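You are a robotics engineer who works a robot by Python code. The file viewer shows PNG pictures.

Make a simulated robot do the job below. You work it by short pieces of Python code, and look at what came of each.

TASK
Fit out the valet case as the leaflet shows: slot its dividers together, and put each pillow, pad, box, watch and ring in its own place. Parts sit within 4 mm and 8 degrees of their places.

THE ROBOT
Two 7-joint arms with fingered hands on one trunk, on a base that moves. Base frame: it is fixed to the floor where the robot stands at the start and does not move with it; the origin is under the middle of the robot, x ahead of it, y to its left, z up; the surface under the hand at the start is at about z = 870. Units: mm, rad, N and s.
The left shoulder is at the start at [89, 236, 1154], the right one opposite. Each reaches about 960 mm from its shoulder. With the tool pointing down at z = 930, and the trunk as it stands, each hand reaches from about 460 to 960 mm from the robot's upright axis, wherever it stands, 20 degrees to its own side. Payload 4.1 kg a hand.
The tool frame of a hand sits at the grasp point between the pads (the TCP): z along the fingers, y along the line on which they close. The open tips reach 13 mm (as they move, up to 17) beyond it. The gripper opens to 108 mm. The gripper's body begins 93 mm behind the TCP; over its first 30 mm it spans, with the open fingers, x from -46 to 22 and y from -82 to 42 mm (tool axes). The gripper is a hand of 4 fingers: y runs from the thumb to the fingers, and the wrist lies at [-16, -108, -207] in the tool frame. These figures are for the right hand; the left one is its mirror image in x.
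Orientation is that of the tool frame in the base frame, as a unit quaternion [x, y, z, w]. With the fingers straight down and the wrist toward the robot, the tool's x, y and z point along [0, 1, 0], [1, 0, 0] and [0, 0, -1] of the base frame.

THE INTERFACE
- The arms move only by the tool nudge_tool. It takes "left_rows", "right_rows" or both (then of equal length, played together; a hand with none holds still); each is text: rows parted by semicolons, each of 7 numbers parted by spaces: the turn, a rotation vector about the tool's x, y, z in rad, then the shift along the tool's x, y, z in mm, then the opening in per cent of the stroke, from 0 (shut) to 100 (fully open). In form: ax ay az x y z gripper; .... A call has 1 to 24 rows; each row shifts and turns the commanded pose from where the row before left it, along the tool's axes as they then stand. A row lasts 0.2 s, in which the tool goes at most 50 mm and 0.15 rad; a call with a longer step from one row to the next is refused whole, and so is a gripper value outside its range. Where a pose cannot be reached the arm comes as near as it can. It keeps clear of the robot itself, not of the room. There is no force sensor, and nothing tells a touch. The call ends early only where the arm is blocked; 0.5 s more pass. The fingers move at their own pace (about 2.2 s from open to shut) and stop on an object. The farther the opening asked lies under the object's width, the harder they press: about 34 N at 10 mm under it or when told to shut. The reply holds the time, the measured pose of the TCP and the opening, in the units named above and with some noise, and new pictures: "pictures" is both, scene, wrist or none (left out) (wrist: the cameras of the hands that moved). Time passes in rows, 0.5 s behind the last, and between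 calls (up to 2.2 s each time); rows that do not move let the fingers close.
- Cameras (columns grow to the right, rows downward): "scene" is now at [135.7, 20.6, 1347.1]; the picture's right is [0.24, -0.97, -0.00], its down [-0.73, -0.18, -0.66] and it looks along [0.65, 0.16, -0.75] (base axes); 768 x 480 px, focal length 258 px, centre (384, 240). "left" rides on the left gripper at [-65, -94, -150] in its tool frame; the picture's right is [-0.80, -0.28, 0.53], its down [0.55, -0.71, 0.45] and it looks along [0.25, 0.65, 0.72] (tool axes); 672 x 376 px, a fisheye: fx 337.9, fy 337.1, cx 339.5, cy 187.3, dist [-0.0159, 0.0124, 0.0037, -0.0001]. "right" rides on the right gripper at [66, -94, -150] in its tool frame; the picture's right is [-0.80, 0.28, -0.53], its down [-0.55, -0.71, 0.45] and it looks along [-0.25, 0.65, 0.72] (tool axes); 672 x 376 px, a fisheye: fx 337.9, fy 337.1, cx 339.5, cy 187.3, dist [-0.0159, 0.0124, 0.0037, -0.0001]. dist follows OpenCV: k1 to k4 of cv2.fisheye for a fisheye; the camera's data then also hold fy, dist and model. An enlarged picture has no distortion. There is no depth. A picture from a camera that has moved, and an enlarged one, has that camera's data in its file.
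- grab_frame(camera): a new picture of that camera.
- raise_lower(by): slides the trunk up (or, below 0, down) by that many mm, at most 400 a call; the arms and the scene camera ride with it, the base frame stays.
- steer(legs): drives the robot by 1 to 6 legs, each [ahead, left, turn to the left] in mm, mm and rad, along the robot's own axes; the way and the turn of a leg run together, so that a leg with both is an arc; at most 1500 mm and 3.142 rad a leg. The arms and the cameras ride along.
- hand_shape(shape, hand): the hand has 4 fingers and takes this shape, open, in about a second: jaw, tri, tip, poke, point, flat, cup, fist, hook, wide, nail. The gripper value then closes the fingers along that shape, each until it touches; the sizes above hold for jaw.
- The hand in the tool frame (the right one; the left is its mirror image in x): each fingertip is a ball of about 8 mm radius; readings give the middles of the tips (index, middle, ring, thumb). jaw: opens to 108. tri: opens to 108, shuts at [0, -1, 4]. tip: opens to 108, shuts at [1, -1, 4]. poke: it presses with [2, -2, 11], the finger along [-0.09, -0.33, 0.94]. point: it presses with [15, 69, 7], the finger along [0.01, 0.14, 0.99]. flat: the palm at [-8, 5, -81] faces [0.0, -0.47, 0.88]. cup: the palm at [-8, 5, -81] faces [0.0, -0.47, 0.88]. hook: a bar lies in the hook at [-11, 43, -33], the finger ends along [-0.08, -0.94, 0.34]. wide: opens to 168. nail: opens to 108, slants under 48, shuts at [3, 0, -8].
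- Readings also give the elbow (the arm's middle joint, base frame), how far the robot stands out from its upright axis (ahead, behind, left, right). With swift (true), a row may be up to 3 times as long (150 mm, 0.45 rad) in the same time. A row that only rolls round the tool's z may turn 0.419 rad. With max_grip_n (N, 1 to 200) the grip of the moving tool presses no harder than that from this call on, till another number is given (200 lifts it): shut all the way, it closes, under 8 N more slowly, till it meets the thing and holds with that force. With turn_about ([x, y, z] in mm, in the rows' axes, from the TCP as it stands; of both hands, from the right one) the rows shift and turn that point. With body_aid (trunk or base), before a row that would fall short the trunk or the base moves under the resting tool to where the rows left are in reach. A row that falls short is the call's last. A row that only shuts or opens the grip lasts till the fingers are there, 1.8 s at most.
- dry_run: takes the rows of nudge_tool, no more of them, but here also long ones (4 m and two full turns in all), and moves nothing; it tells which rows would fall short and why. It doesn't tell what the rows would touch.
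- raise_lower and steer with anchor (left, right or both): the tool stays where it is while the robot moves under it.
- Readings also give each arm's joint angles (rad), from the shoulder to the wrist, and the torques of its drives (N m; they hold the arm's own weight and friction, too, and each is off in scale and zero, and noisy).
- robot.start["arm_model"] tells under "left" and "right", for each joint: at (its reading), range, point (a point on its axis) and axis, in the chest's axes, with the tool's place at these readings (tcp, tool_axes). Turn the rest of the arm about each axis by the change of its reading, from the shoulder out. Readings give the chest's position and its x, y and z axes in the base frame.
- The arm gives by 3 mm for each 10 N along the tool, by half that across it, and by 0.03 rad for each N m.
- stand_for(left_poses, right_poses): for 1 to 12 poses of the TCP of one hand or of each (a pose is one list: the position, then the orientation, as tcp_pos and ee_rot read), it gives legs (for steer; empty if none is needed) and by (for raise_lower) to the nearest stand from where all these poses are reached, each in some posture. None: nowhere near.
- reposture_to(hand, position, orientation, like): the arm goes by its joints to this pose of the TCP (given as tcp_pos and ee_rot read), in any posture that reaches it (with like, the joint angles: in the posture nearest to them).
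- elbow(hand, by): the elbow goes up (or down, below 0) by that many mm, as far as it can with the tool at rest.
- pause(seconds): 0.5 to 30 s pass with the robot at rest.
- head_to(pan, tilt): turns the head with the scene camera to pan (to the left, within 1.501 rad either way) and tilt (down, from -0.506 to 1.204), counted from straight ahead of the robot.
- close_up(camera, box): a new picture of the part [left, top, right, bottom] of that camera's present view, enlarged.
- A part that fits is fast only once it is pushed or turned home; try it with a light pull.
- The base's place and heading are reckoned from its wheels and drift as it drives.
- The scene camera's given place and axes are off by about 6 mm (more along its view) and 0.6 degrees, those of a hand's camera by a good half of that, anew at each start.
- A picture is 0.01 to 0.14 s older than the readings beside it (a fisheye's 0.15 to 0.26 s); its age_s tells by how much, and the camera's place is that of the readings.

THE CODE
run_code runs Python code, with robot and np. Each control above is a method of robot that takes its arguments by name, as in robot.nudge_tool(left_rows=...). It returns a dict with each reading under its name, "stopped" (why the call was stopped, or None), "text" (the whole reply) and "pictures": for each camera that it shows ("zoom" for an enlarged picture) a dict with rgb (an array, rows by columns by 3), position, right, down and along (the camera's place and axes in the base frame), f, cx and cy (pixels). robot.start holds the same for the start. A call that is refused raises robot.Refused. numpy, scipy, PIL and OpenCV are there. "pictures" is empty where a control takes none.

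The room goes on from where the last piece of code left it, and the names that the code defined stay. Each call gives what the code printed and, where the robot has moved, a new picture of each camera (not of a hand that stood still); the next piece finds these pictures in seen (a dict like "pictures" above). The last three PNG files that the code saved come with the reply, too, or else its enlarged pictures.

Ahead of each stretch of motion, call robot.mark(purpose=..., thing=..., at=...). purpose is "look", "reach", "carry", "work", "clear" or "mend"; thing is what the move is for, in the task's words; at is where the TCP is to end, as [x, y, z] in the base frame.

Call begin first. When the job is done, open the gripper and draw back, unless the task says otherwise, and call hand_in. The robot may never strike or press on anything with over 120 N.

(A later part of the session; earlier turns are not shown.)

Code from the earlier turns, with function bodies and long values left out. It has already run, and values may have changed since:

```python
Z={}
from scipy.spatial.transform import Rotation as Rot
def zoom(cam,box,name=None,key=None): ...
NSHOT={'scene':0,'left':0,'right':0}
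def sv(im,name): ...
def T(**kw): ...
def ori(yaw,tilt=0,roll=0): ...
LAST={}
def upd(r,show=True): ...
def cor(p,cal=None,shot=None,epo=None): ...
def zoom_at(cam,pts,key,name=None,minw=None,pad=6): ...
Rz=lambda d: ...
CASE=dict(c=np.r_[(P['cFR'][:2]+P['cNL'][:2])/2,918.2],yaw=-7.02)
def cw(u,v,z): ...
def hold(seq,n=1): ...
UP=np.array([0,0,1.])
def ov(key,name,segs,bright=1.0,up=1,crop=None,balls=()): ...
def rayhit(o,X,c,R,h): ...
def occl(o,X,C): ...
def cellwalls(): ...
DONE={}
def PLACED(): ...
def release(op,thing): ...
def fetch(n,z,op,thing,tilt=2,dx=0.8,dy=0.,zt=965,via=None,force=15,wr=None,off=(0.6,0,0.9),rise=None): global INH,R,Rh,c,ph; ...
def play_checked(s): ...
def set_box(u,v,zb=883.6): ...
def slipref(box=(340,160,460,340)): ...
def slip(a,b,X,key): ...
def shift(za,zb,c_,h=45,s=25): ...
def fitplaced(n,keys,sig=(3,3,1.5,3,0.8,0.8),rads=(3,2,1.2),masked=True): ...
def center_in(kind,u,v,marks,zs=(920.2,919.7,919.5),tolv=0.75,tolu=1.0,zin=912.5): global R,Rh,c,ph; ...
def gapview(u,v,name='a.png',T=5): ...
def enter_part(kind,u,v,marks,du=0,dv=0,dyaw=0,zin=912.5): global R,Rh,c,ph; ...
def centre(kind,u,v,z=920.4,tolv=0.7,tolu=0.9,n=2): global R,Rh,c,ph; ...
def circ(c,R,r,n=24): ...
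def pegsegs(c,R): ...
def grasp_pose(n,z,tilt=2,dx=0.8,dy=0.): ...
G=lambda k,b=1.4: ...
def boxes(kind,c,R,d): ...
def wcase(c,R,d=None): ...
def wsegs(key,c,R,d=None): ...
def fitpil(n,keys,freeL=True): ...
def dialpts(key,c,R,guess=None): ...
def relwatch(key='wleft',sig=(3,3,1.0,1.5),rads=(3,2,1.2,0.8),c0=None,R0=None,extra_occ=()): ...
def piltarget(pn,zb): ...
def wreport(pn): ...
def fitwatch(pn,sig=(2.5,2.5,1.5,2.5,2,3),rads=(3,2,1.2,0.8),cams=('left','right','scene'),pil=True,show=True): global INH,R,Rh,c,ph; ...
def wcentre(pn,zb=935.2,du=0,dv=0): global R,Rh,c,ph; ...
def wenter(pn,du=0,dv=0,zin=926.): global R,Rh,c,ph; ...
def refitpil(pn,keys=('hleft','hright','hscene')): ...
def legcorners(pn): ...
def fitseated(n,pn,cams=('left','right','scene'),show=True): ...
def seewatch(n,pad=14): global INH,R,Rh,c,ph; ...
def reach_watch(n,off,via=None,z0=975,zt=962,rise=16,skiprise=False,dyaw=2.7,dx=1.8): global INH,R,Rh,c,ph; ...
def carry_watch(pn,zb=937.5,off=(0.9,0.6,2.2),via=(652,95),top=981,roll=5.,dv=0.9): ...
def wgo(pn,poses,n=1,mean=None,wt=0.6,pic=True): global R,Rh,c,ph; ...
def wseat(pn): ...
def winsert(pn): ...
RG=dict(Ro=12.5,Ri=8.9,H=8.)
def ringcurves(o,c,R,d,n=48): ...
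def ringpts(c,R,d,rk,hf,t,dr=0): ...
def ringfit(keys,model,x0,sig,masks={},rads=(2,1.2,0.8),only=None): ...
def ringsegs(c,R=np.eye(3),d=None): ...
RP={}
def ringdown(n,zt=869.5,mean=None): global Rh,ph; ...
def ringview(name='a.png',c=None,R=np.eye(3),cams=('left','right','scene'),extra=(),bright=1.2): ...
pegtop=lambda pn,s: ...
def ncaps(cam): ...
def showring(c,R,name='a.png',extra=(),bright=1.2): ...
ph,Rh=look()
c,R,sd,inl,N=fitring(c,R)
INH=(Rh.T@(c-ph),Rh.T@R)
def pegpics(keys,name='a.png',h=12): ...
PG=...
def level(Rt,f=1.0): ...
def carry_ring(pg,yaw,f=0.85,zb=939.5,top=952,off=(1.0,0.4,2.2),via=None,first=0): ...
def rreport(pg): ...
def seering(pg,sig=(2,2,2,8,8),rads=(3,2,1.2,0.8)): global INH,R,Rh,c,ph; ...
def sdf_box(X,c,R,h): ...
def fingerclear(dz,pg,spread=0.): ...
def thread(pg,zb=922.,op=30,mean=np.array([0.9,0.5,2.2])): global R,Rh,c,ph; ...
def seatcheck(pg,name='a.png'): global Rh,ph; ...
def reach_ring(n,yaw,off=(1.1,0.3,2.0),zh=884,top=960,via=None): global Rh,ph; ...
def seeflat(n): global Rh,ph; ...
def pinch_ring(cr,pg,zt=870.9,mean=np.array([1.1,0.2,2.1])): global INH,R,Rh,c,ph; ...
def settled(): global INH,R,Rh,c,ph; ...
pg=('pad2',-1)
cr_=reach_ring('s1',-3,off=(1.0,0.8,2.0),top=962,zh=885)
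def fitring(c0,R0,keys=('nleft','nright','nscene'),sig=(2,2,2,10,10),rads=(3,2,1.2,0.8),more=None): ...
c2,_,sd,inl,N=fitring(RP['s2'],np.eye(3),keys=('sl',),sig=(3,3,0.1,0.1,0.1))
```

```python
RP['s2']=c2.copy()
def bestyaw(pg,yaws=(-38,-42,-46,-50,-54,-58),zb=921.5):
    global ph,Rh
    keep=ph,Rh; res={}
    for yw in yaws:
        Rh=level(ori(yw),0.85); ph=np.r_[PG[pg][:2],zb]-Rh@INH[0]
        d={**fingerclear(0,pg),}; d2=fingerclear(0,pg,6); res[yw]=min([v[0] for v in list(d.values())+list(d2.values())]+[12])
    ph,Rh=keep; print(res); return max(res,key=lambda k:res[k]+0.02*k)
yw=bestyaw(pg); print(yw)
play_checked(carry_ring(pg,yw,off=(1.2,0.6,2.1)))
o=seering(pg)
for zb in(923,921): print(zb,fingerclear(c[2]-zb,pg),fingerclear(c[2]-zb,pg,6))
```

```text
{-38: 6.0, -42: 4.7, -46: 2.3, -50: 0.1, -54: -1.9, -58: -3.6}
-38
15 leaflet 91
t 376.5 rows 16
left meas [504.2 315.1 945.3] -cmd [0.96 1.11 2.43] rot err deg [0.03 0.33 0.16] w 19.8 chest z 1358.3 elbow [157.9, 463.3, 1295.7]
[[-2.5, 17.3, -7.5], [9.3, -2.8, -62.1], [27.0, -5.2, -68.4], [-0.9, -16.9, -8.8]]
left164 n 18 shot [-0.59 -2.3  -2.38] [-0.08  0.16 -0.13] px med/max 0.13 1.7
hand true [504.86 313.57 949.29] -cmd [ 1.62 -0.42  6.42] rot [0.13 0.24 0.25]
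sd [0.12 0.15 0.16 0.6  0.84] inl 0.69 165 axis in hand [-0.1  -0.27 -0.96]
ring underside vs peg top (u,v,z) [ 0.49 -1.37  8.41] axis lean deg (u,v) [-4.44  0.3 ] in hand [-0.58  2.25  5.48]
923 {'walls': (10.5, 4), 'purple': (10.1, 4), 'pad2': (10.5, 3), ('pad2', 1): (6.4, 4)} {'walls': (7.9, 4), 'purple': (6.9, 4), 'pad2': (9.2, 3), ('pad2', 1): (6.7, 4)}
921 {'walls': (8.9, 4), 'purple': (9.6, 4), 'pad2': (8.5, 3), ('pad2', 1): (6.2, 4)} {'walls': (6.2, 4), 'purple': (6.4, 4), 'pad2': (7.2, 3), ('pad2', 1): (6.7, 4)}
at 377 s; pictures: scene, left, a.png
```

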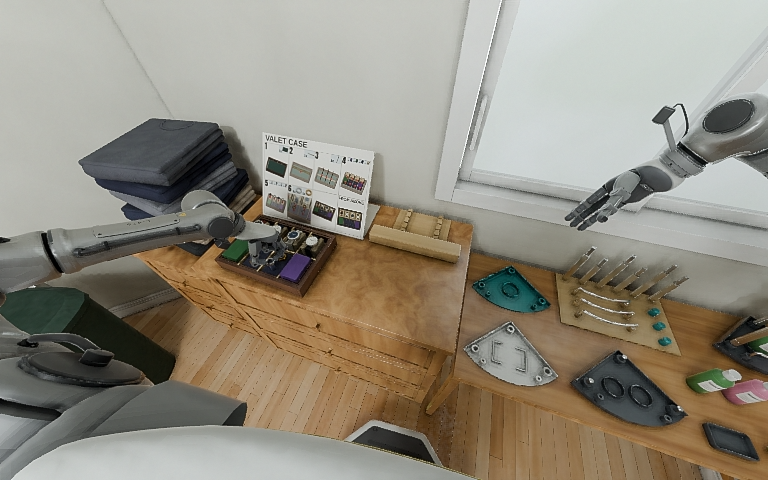

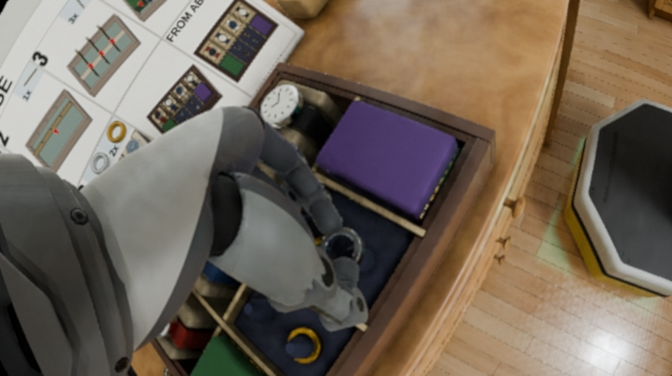

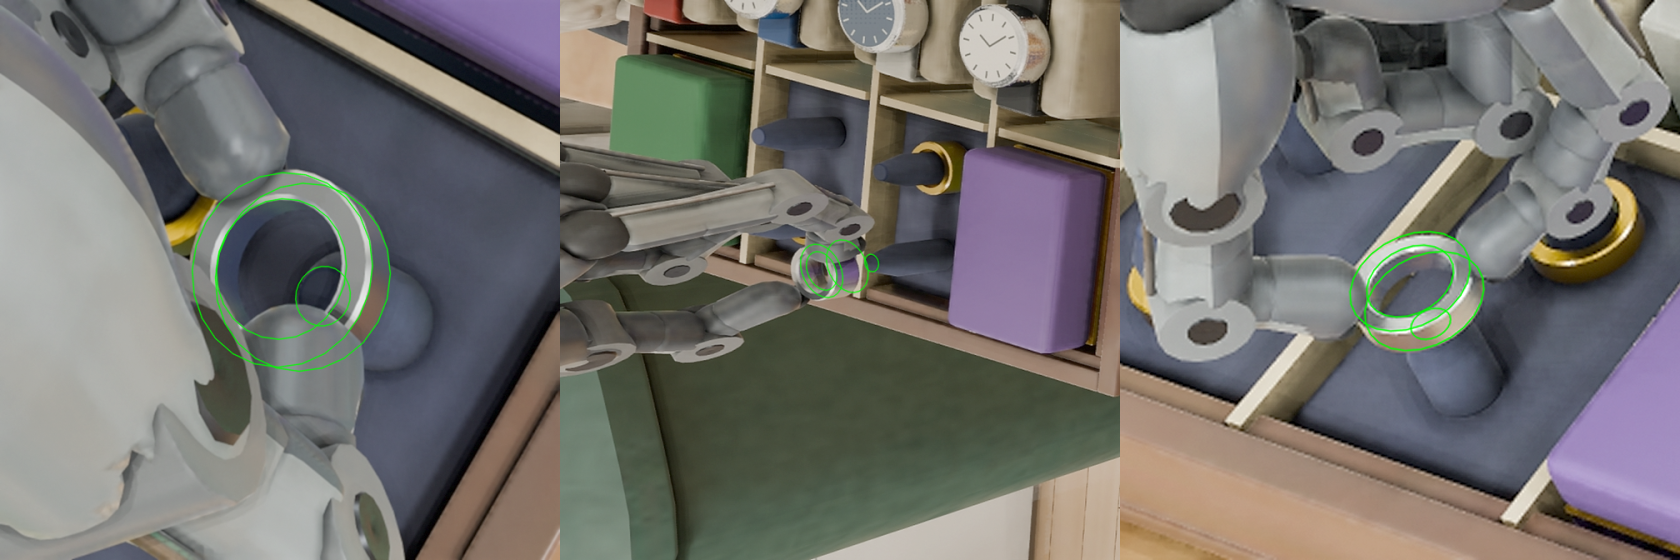

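```python
for k in NSHOT: NSHOT[k]+=1
o=seering(pg); print(LAST['chest position'])
r=robot.grab_frame(camera='left'); print({k:v for k,v in r.items() if k in('t','left_tcp_pos')}, r['pictures']['left'].get('age_s'))
```

```text
left165 n 18 shot [-0.59 -2.3  -2.38] [-0.08  0.16 -0.13] px med/max 0.13 1.8
hand true [504.86 313.57 949.29] -cmd [ 1.62 -0.42  6.42] rot [0.13 0.24 0.25]
sd [0.12 0.15 0.16 0.61 0.85] inl 0.66 166 axis in hand [-0.1  -0.27 -0.96]
ring underside vs peg top (u,v,z) [ 0.48 -1.38  8.4 ] axis lean deg (u,v) [-4.42  0.34] in hand [-0.6   2.25  5.49]
[13.6, -148.7, 1358.3]
{} 0.214
at 377 s; pictures: a.png
```

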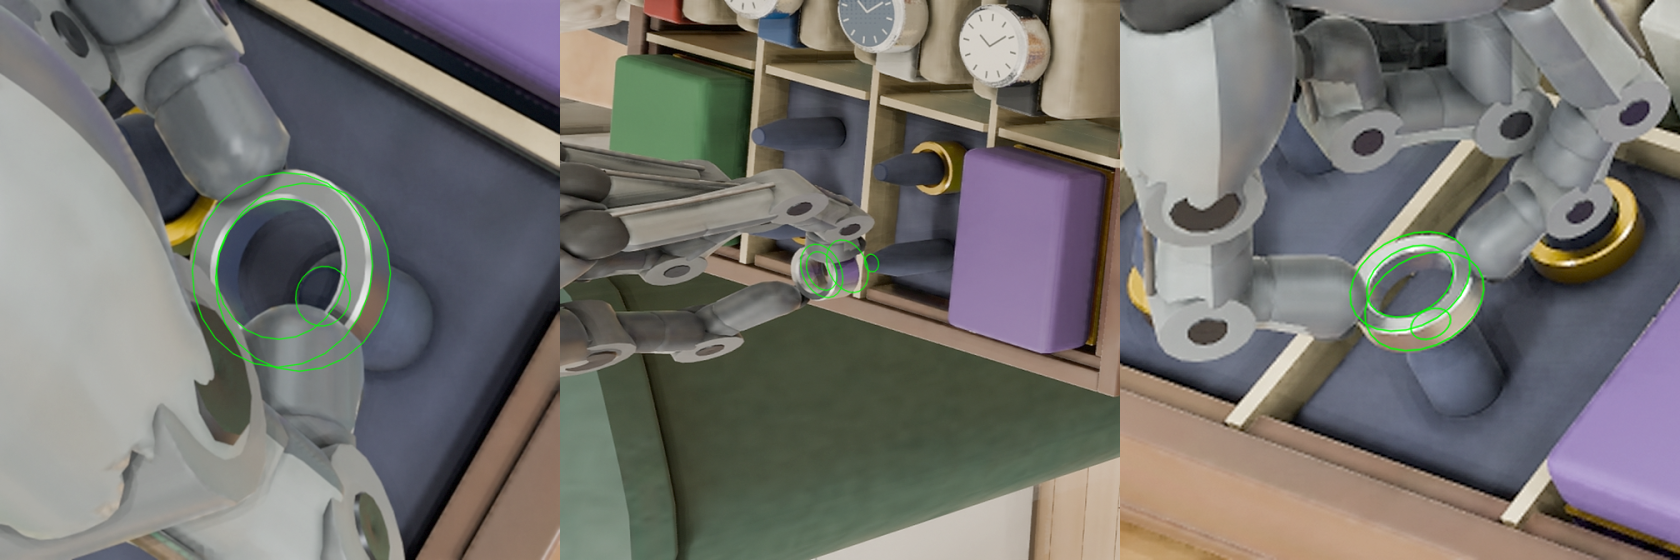

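```python
r=upd(robot.pause(seconds=0.5)); o=seering(pg)
```

```text
t 377.0 stopped None L [504.2, 315.1, 945.6] [0.893, 0.437, -0.075, -0.078] w 19.8
left166 n 21 shot [-0.14 -0.83  0.11] [ 0.02 -0.   -0.09] px med/max 0.1 5.1
hand true [504.64 314.37 946.48] -cmd [1.39 0.39 3.61] rot [0.16 0.39 0.28]
sd [0.1  0.14 0.12 0.43 0.65] inl 0.95 168 axis in hand [-0.08 -0.23 -0.97]
ring underside vs peg top (u,v,z) [-0.25 -0.7   6.79] axis lean deg (u,v) [-1.77 -0.06] in hand [-0.95  1.72  4.4 ]
at 377 s; pictures: scene, a.png
```

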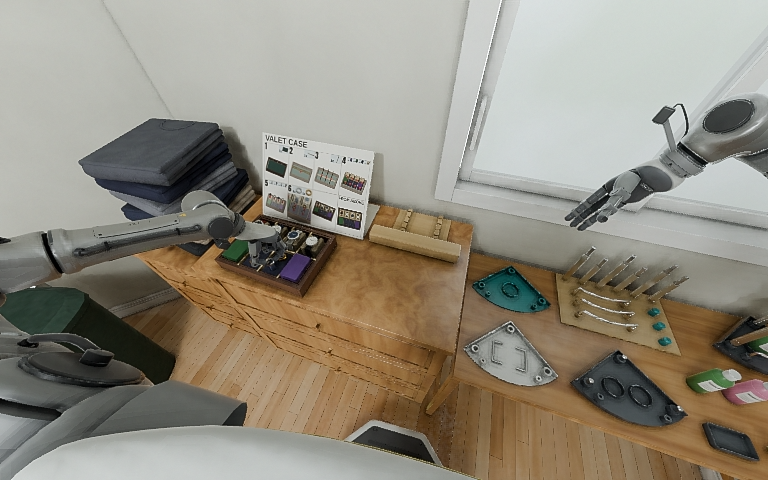

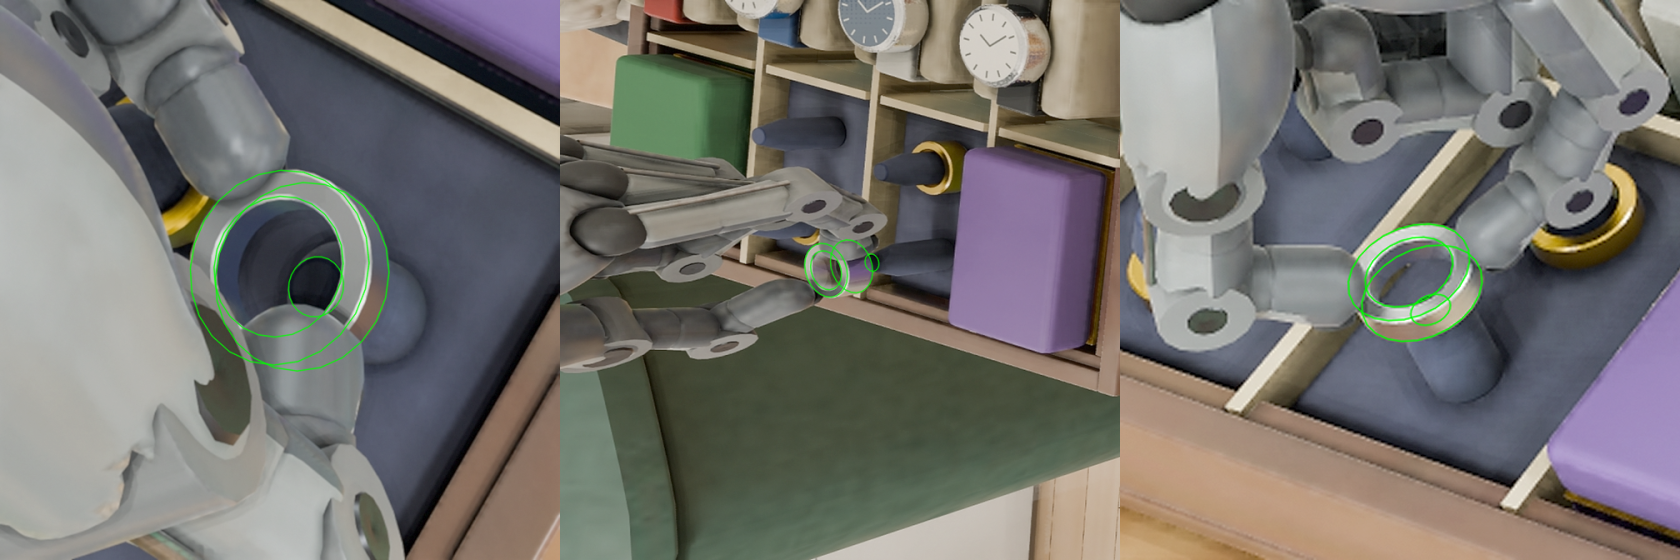

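```python
o=thread(pg,zb=921.0,mean=np.array([1.4,0.7,2.2]))
assert np.hypot(*o[:2])<2 and o[2]<-11.5
r=release(29,'ring'); seatcheck(pg,'b.png')
```

```text
t 378.4 rows 6
left meas [503.7 316.3 925.2] -cmd [0.13 1.8  2.52] rot err deg [0.03 0.33 0.16] w 19.3 chest z 1358.3 elbow [158.9, 458.9, 1280.5]
left167 n 21 shot [-0.27 -0.43  0.25] [-0.   -0.04 -0.  ] px med/max 0.11 7.7
hand true [504.02 315.21 926.99] -cmd [0.45 0.71 4.31] rot [0.17 0.45 0.23]
ring underside vs peg top (u,v,z) [ -0.97   0.05 -12.69] axis lean deg (u,v) [-1.71 -0.05] in hand [-0.95  1.72  4.4 ]
t 380.3 rows 1
left meas [503.8 315.  924. ] -cmd [0.23 0.5  1.32] rot err deg [0.03 0.33 0.16] w 28.2 chest z 1358.3 elbow [159.0, 456.7, 1280.3]
ring underside vs pad top at peg [0.79 0.07 0.12] lean [ 0.64 -1.21] sd [0.13 0.16 0.19 1.1  0.99] inl 0.90 131
at 380 s; pictures: scene, left, a.png, b.png
```

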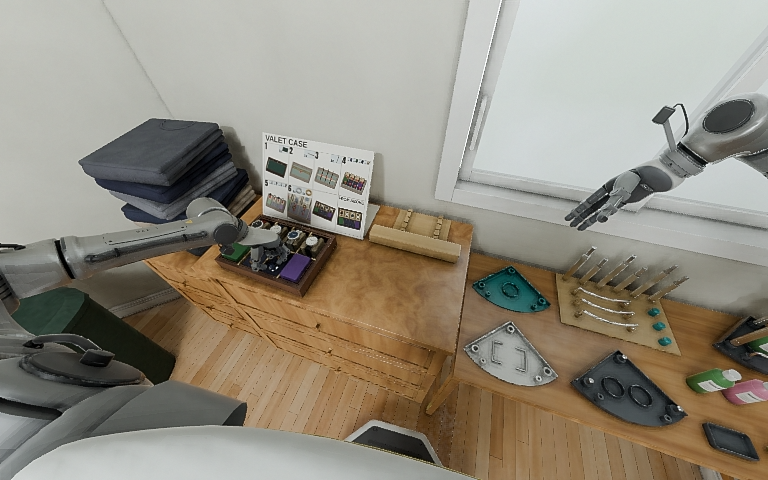

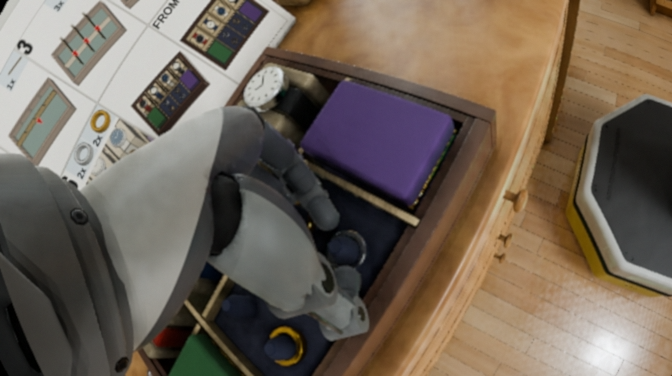

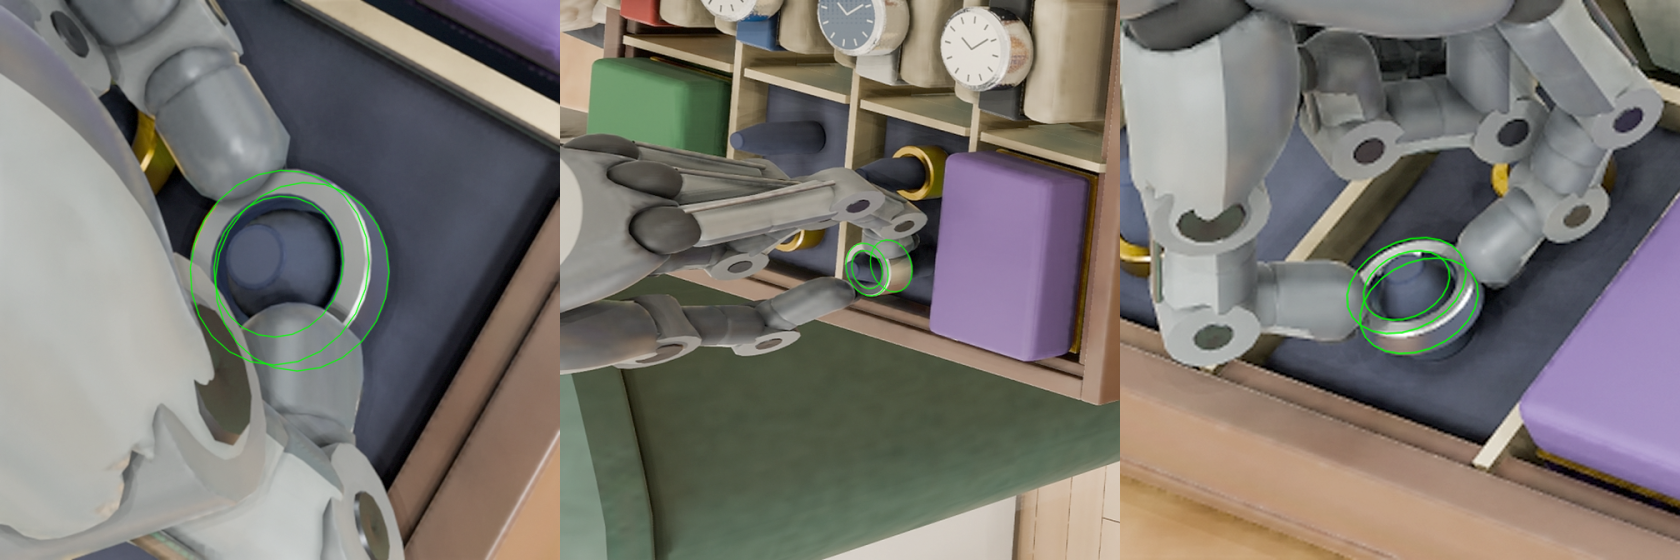

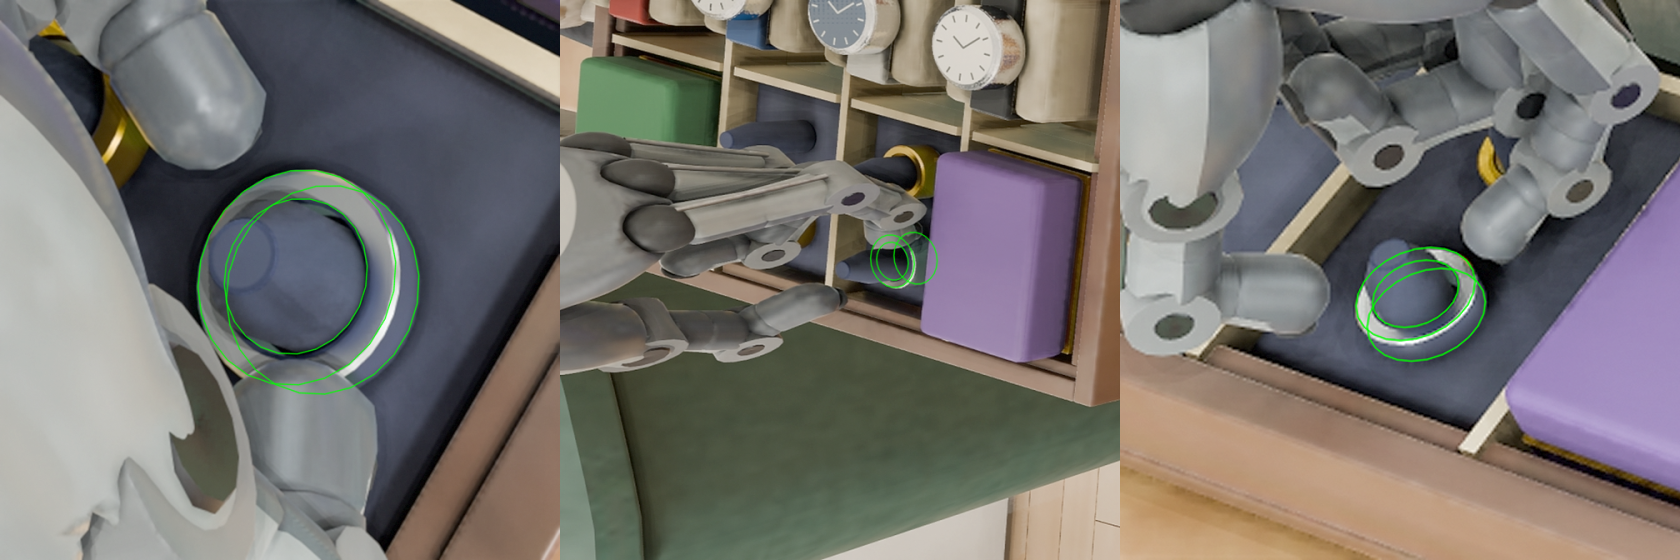

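```python
pg=('pad1',1)
cr_=reach_ring('s2',-3,off=(0.7,0.6,2.4),top=964,zh=885,via=(600,500))
```

```text
17 leaflet 22
t 384.9 rows 18
left meas [662.7 535.4 885.4] -cmd [-0.55  1.22  2.8 ] rot err deg [0.09 0.24 0.  ] w 34.8 chest z 1360.0 elbow [273.5, 389.9, 1215.8]
[[-1.1, 25.2, -8.7], [9.3, -4.1, -51.2], [26.8, -7.9, -59.5], [1.0, -25.3, -9.4]]
left169 n 0 shot [0. 0. 0.] [0. 0. 0.] px med/max None None
hand true [664.11 536.21 885.92] -cmd [0.86 2.04 3.32] rot [0.05 0.36 0.15]
ring by the hand camera [662.35 535.21 870.79] [-0.94  1.7   1.78] [0.6  0.36 0.96 0.1  0.1 ] inl 1.00 77 in tool [-1.1  -1.62 15.14]
at 385 s; pictures: scene, left, a.png
```

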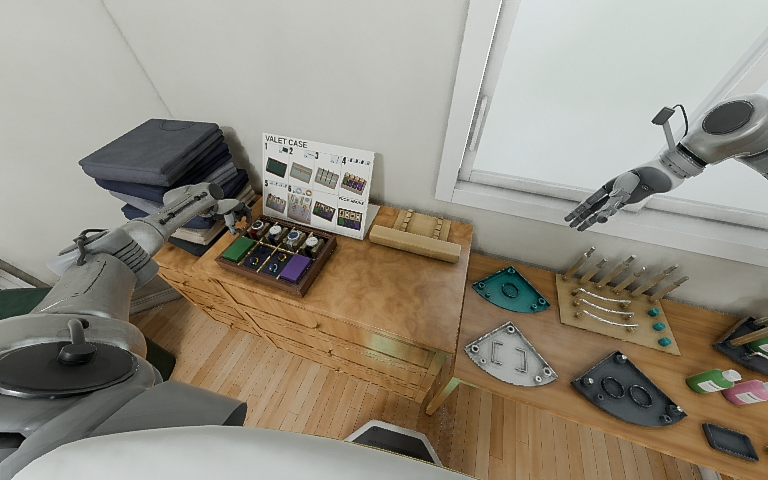

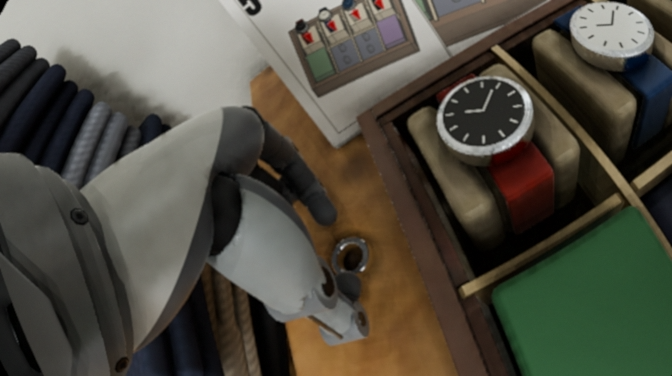

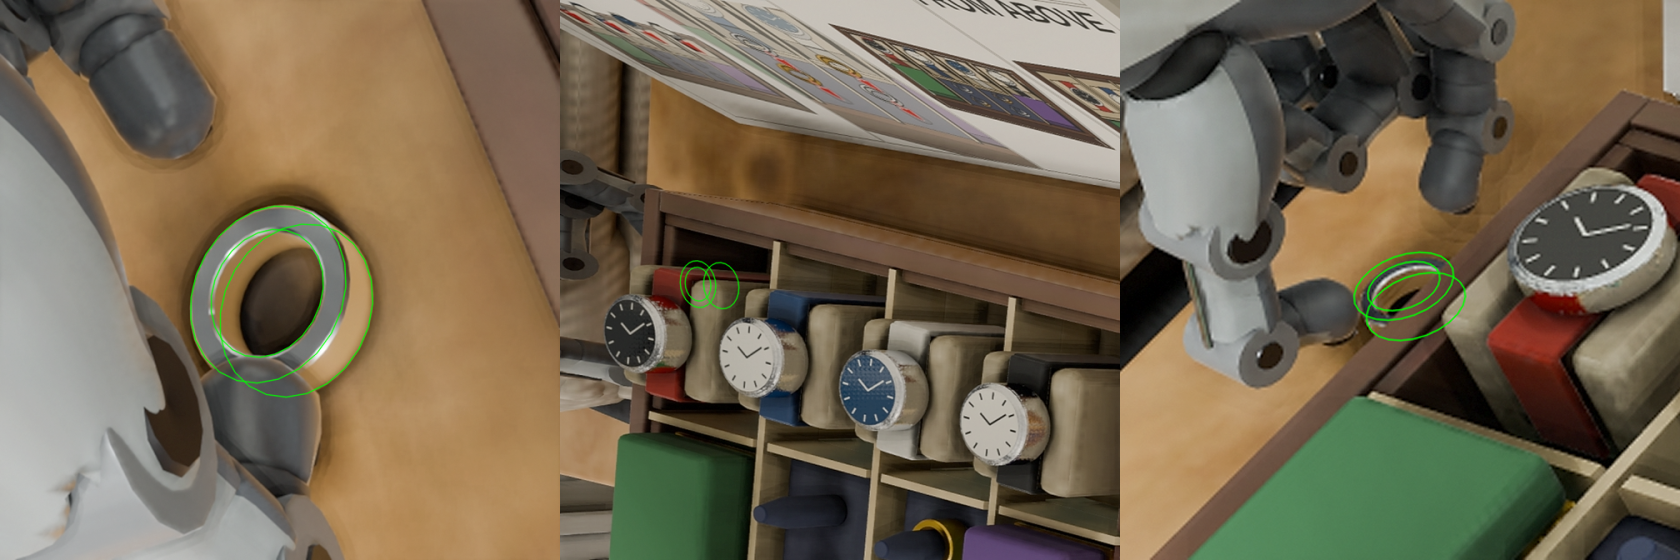

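```python
pinch_ring(cr_,pg,zt=871.6,mean=np.array([0.9,1.7,2.1]))
```

```text
t 387.1 rows 6
left meas [662.7 535.6 870.9] -cmd [0.57 0.99 2.01] rot err deg [0.09 0.24 0.  ] w 22.2 chest z 1360.0 elbow [281.9, 380.1, 1202.9]
[[-1.5, 18.6, -7.7], [9.2, -3.9, -54.9], [25.9, -8.1, -63.8], [-0.7, -17.3, -9.9]]
t 388.2 rows 3
left meas [662.1 536.6 887. ] -cmd [-0.03  1.99  1.11] rot err deg [0.09 0.24 0.  ] w 17.5 chest z 1359.9 elbow [273.7, 389.8, 1213.8]
[[-2.4, 16.9, -6.8], [9.2, -3.1, -60.4], [27.0, -5.0, -68.1], [-1.1, -16.2, -8.5]]
left171 n 0 shot [0. 0. 0.] [0. 0. 0.] px med/max None None
hand true [662.25 535.45 888.23] -cmd [0.12 0.84 2.34] rot [0.03 0.46 0.15]
in hand [-2.13  1.34  8.26] axis [-0.09  0.01 -1.  ] inl 0.96 94
at 388 s; pictures: scene, left, a.png
```

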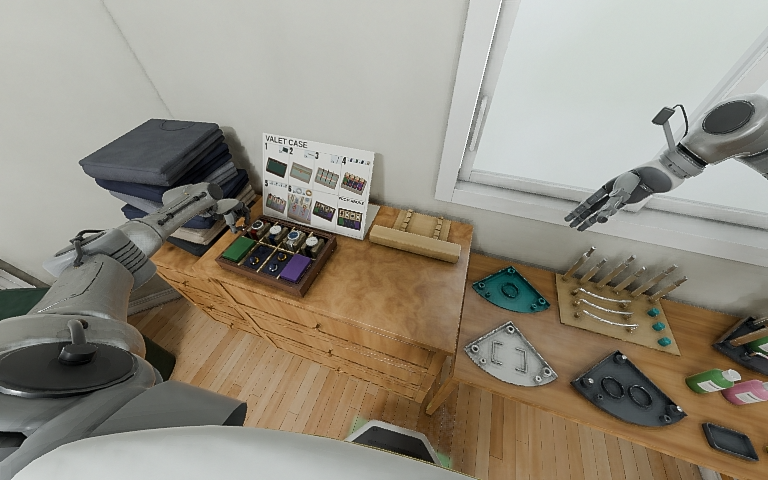

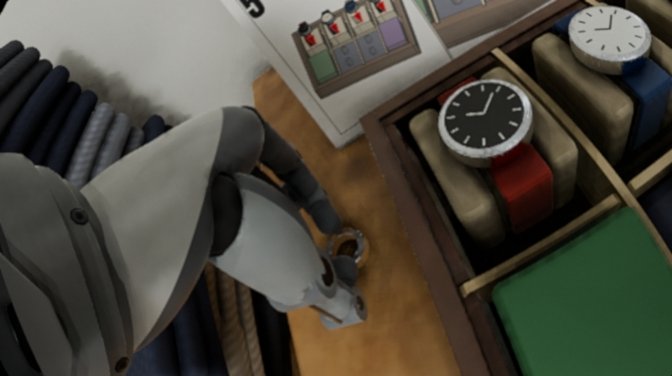

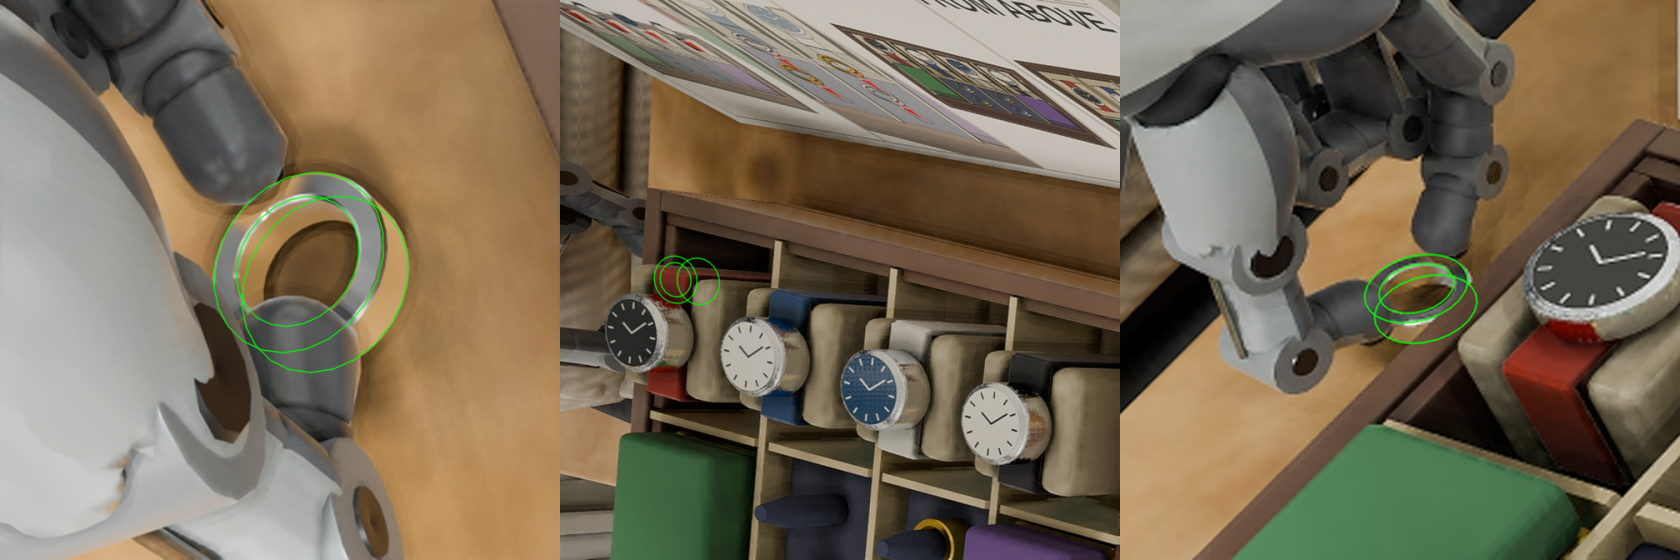

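```python
ok=settled(); print(ok,INH[0],INH[1][:,2],LAST['left_fingertips'])
zoom_at('scene',[c+[a,b,z] for a in(-25,25) for b in(-14,14) for z in(-10,25)],'s1',minw=(32,24),pad=1); sv(G('s1',1.3),'b.png')
```

```text
w 17.5 moved [-0.22 -0.15  0.29] [-0.99  0.55  0.11] inl 0.98
True [-2.36  1.19  8.55] [-0.11  0.02 -0.99] [[-2.4, 16.9, -6.8], [9.8, -3.8, -58.8], [26.9, -6.5, -66.9], [-1.1, -16.2, -8.5]]
at 389 s; pictures: scene, a.png, b.png
```

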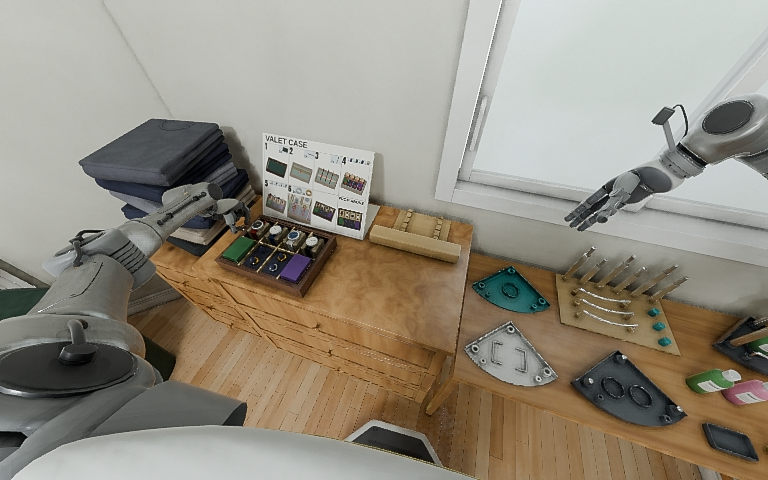

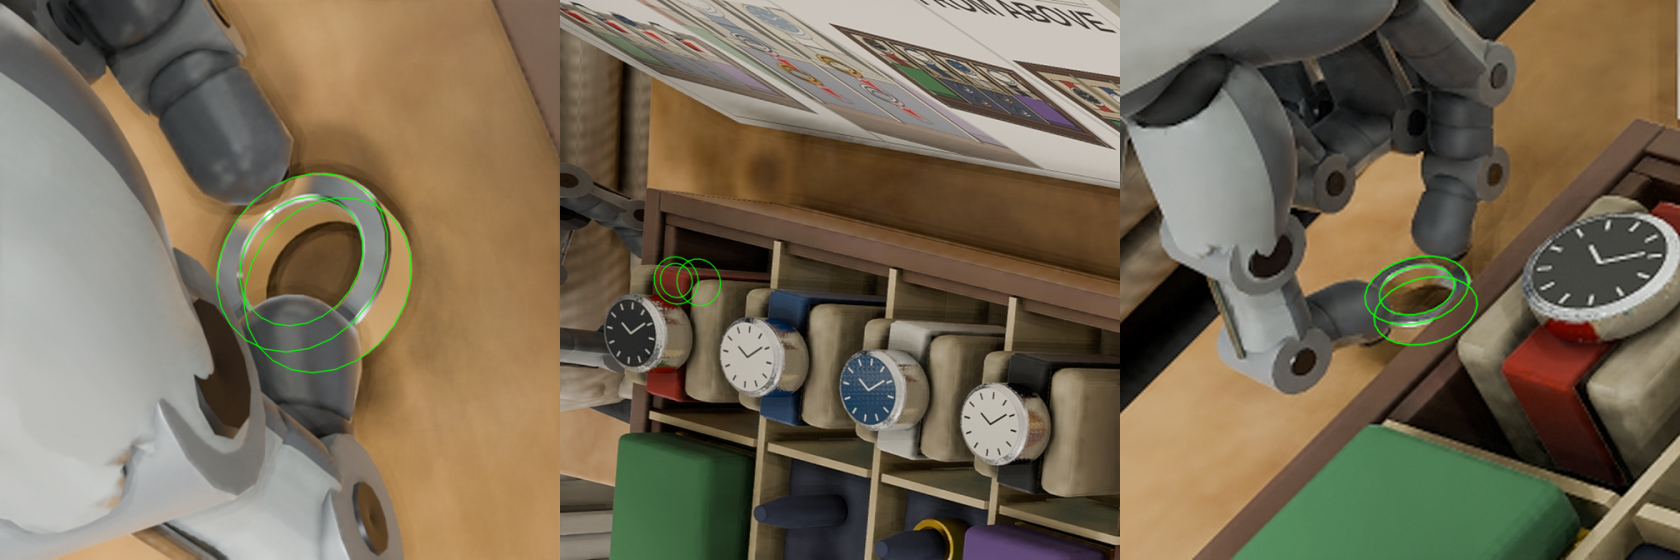

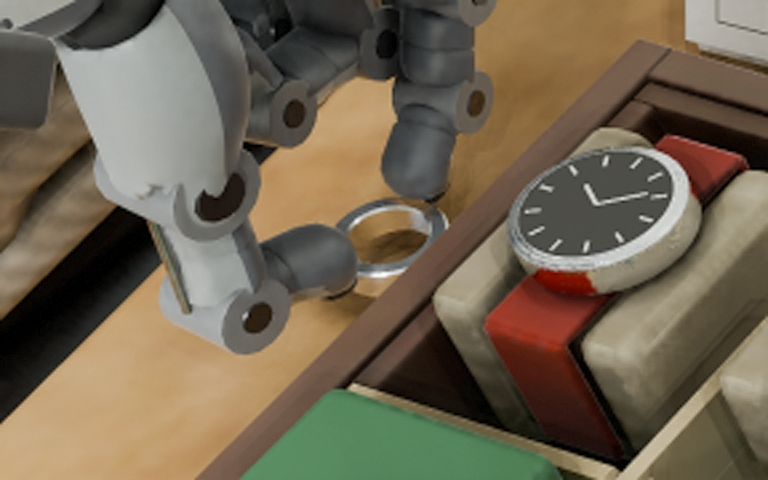

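```python
yw=bestyaw(pg,zb=920); print(yw)
play_checked(hold(carry_ring(pg,yw,off=(1.2,0.6,2.3),f=0.9)))
o=seering(pg)
for zb in(922,920,918): print(zb,fingerclear(c[2]-zb,pg),fingerclear(c[2]-zb,pg,6))
```

```text
{-38: 4.1, -42: 5.2, -46: 4.6, -50: 3.5, -54: 2.7, -58: 2.2}
-42
15 leaflet 28
t 392.7 rows 17
left meas [558.6 384.2 946.8] -cmd [0.56 0.93 1.34] rot err deg [-0.01  0.39 -0.02] w 16.8 chest z 1360.0 elbow [171.4, 452.5, 1265.9]
[[-2.0, 17.4, -7.9], [9.8, -3.8, -58.8], [27.0, -5.5, -65.9], [-1.1, -16.2, -8.5]]
left173 n 24 shot [ 0.02 -0.22  0.22] [ 0.   -0.   -0.01] px med/max 0.08 4.2
hand true [558.69 383.42 948.2 ] -cmd [0.65 0.15 2.75] rot [0.19 0.45 0.14]
sd [0.09 0.12 0.08 0.38 0.53] inl 0.94 182 axis in hand [-0.19  0.   -0.98]
ring underside vs peg top (u,v,z) [-0.9  -0.51  4.6 ] axis lean deg (u,v) [-3.45 -3.83] in hand [-2.55  0.92  8.81]
922 {'walls': (11.7, 3), 'pil2': (10.6, 4), 'green': (10.7, 1), 'wblue': (10.7, 4)} {'walls': (9.7, 3), 'pil2': (6.9, 4), 'green': (8.4, 1), 'wblue': (8.7, 4), ('pad1', -1): (11.7, 0)}
920 {'walls': (10.0, 3), 'pil2': (9.5, 4), 'green': (9.3, 1), 'wblue': (9.6, 4)} {'walls': (7.8, 3), 'pil2': (5.5, 4), 'green': (6.8, 1), 'wblue': (7.5, 4), ('pad1', -1): (11.3, 0)}
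918 {'walls': (8.3, 3), 'pil2': (8.6, 4), 'green': (8.0, 1), 'wblue': (8.7, 4), ('pad1', -1): (11.8, 1)} {'walls': (6.0, 3), 'pil2': (4.3, 4), 'green': (5.4, 1), 'wblue': (6.4, 4), ('pad1', -1): (11.1, 0)}
at 393 s; pictures: scene, left, a.png
```

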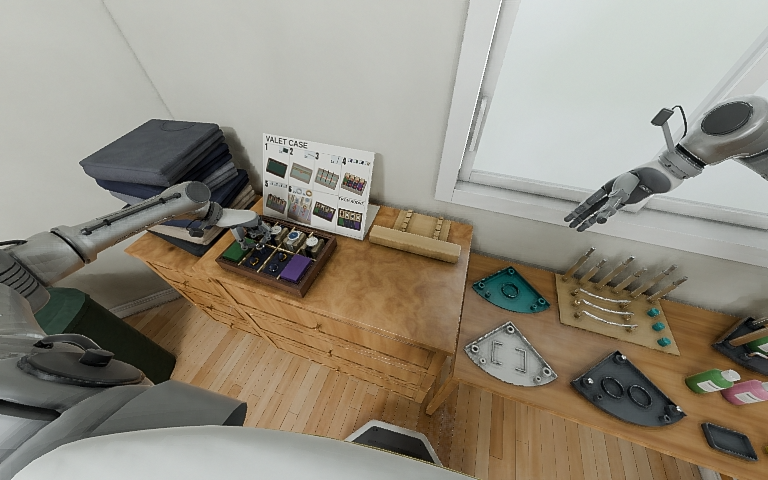

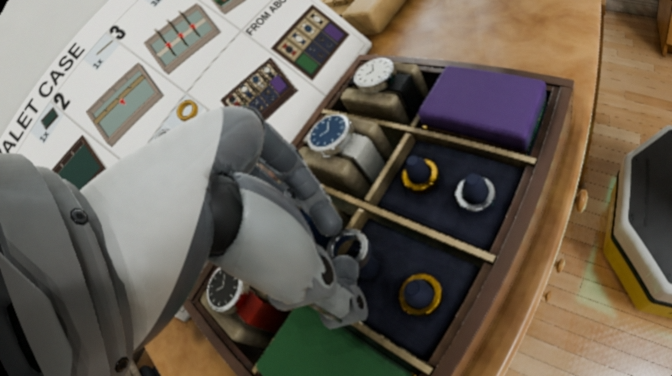

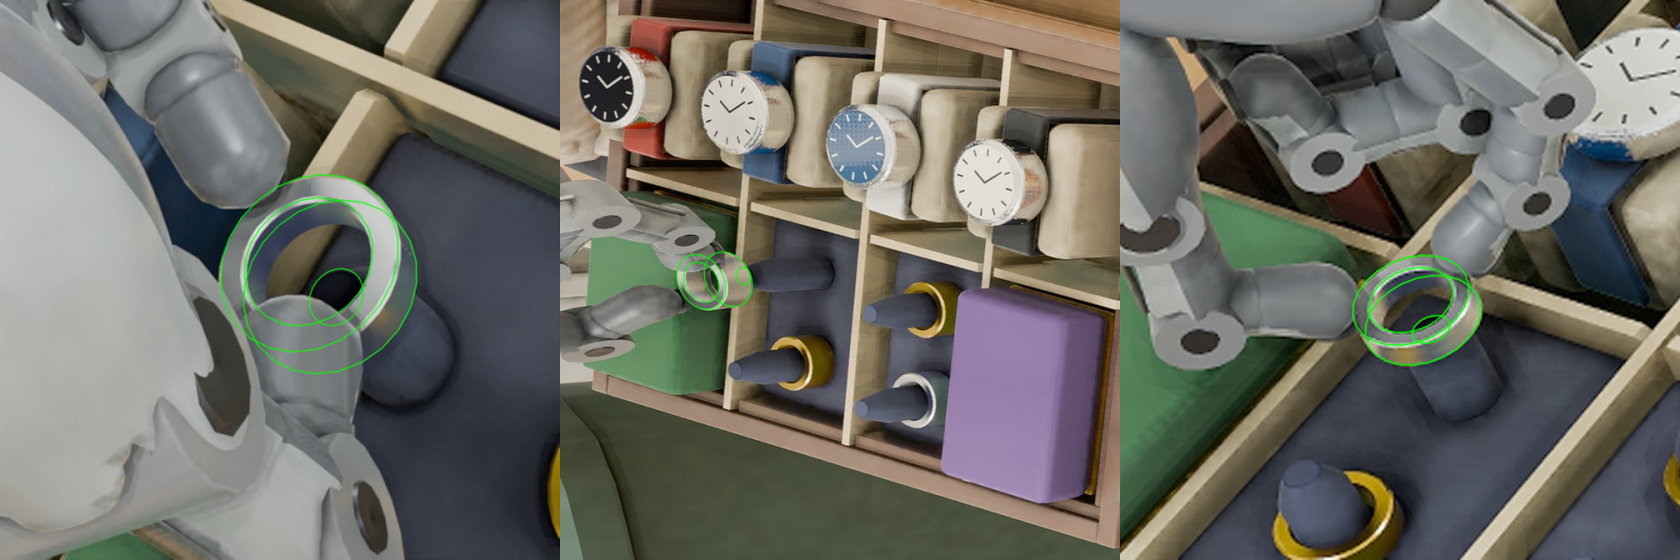

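```python
c=c+R[:,2]*3-UP*3
o=thread(pg,zb=919.0,mean=np.array([0.9,0.5,2.4]))
assert np.hypot(*o[:2])<2.2 and o[2]<-11.5
r=release(29,'ring'); seatcheck(pg,'b.png')
```

```text
t 393.9 rows 6
left meas [559.3 385.2 927.6] -cmd [0.23 1.53 2.66] rot err deg [-0.01  0.39 -0.02] w 16.8 chest z 1359.9 elbow [177.5, 445.1, 1253.0]
left174 n 24 shot [-0.35 -1.27 -2.3 ] [-0.05  0.17 -0.03] px med/max 0.11 2.2
hand true [560.06 384.36 930.8 ] -cmd [0.99 0.68 5.85] rot [0.09 0.4  0.09]
ring underside vs peg top (u,v,z) [  0.35   0.57 -12.8 ] axis lean deg (u,v) [-3.51 -3.74] in hand [-2.55  0.92  8.81]
t 396.0 rows 1
left meas [559.9 385.5 926.5] -cmd [0.83 1.83 1.56] rot err deg [-0.01  0.39 -0.02] w 28.3 chest z 1359.9 elbow [177.5, 445.1, 1253.0]
ring underside vs pad top at peg [-0.06  0.53  0.15] lean [-1.1  -0.89] sd [0.14 0.14 0.12 0.82 0.76] inl 0.98 146
at 396 s; pictures: scene, left, a.png, b.png
```

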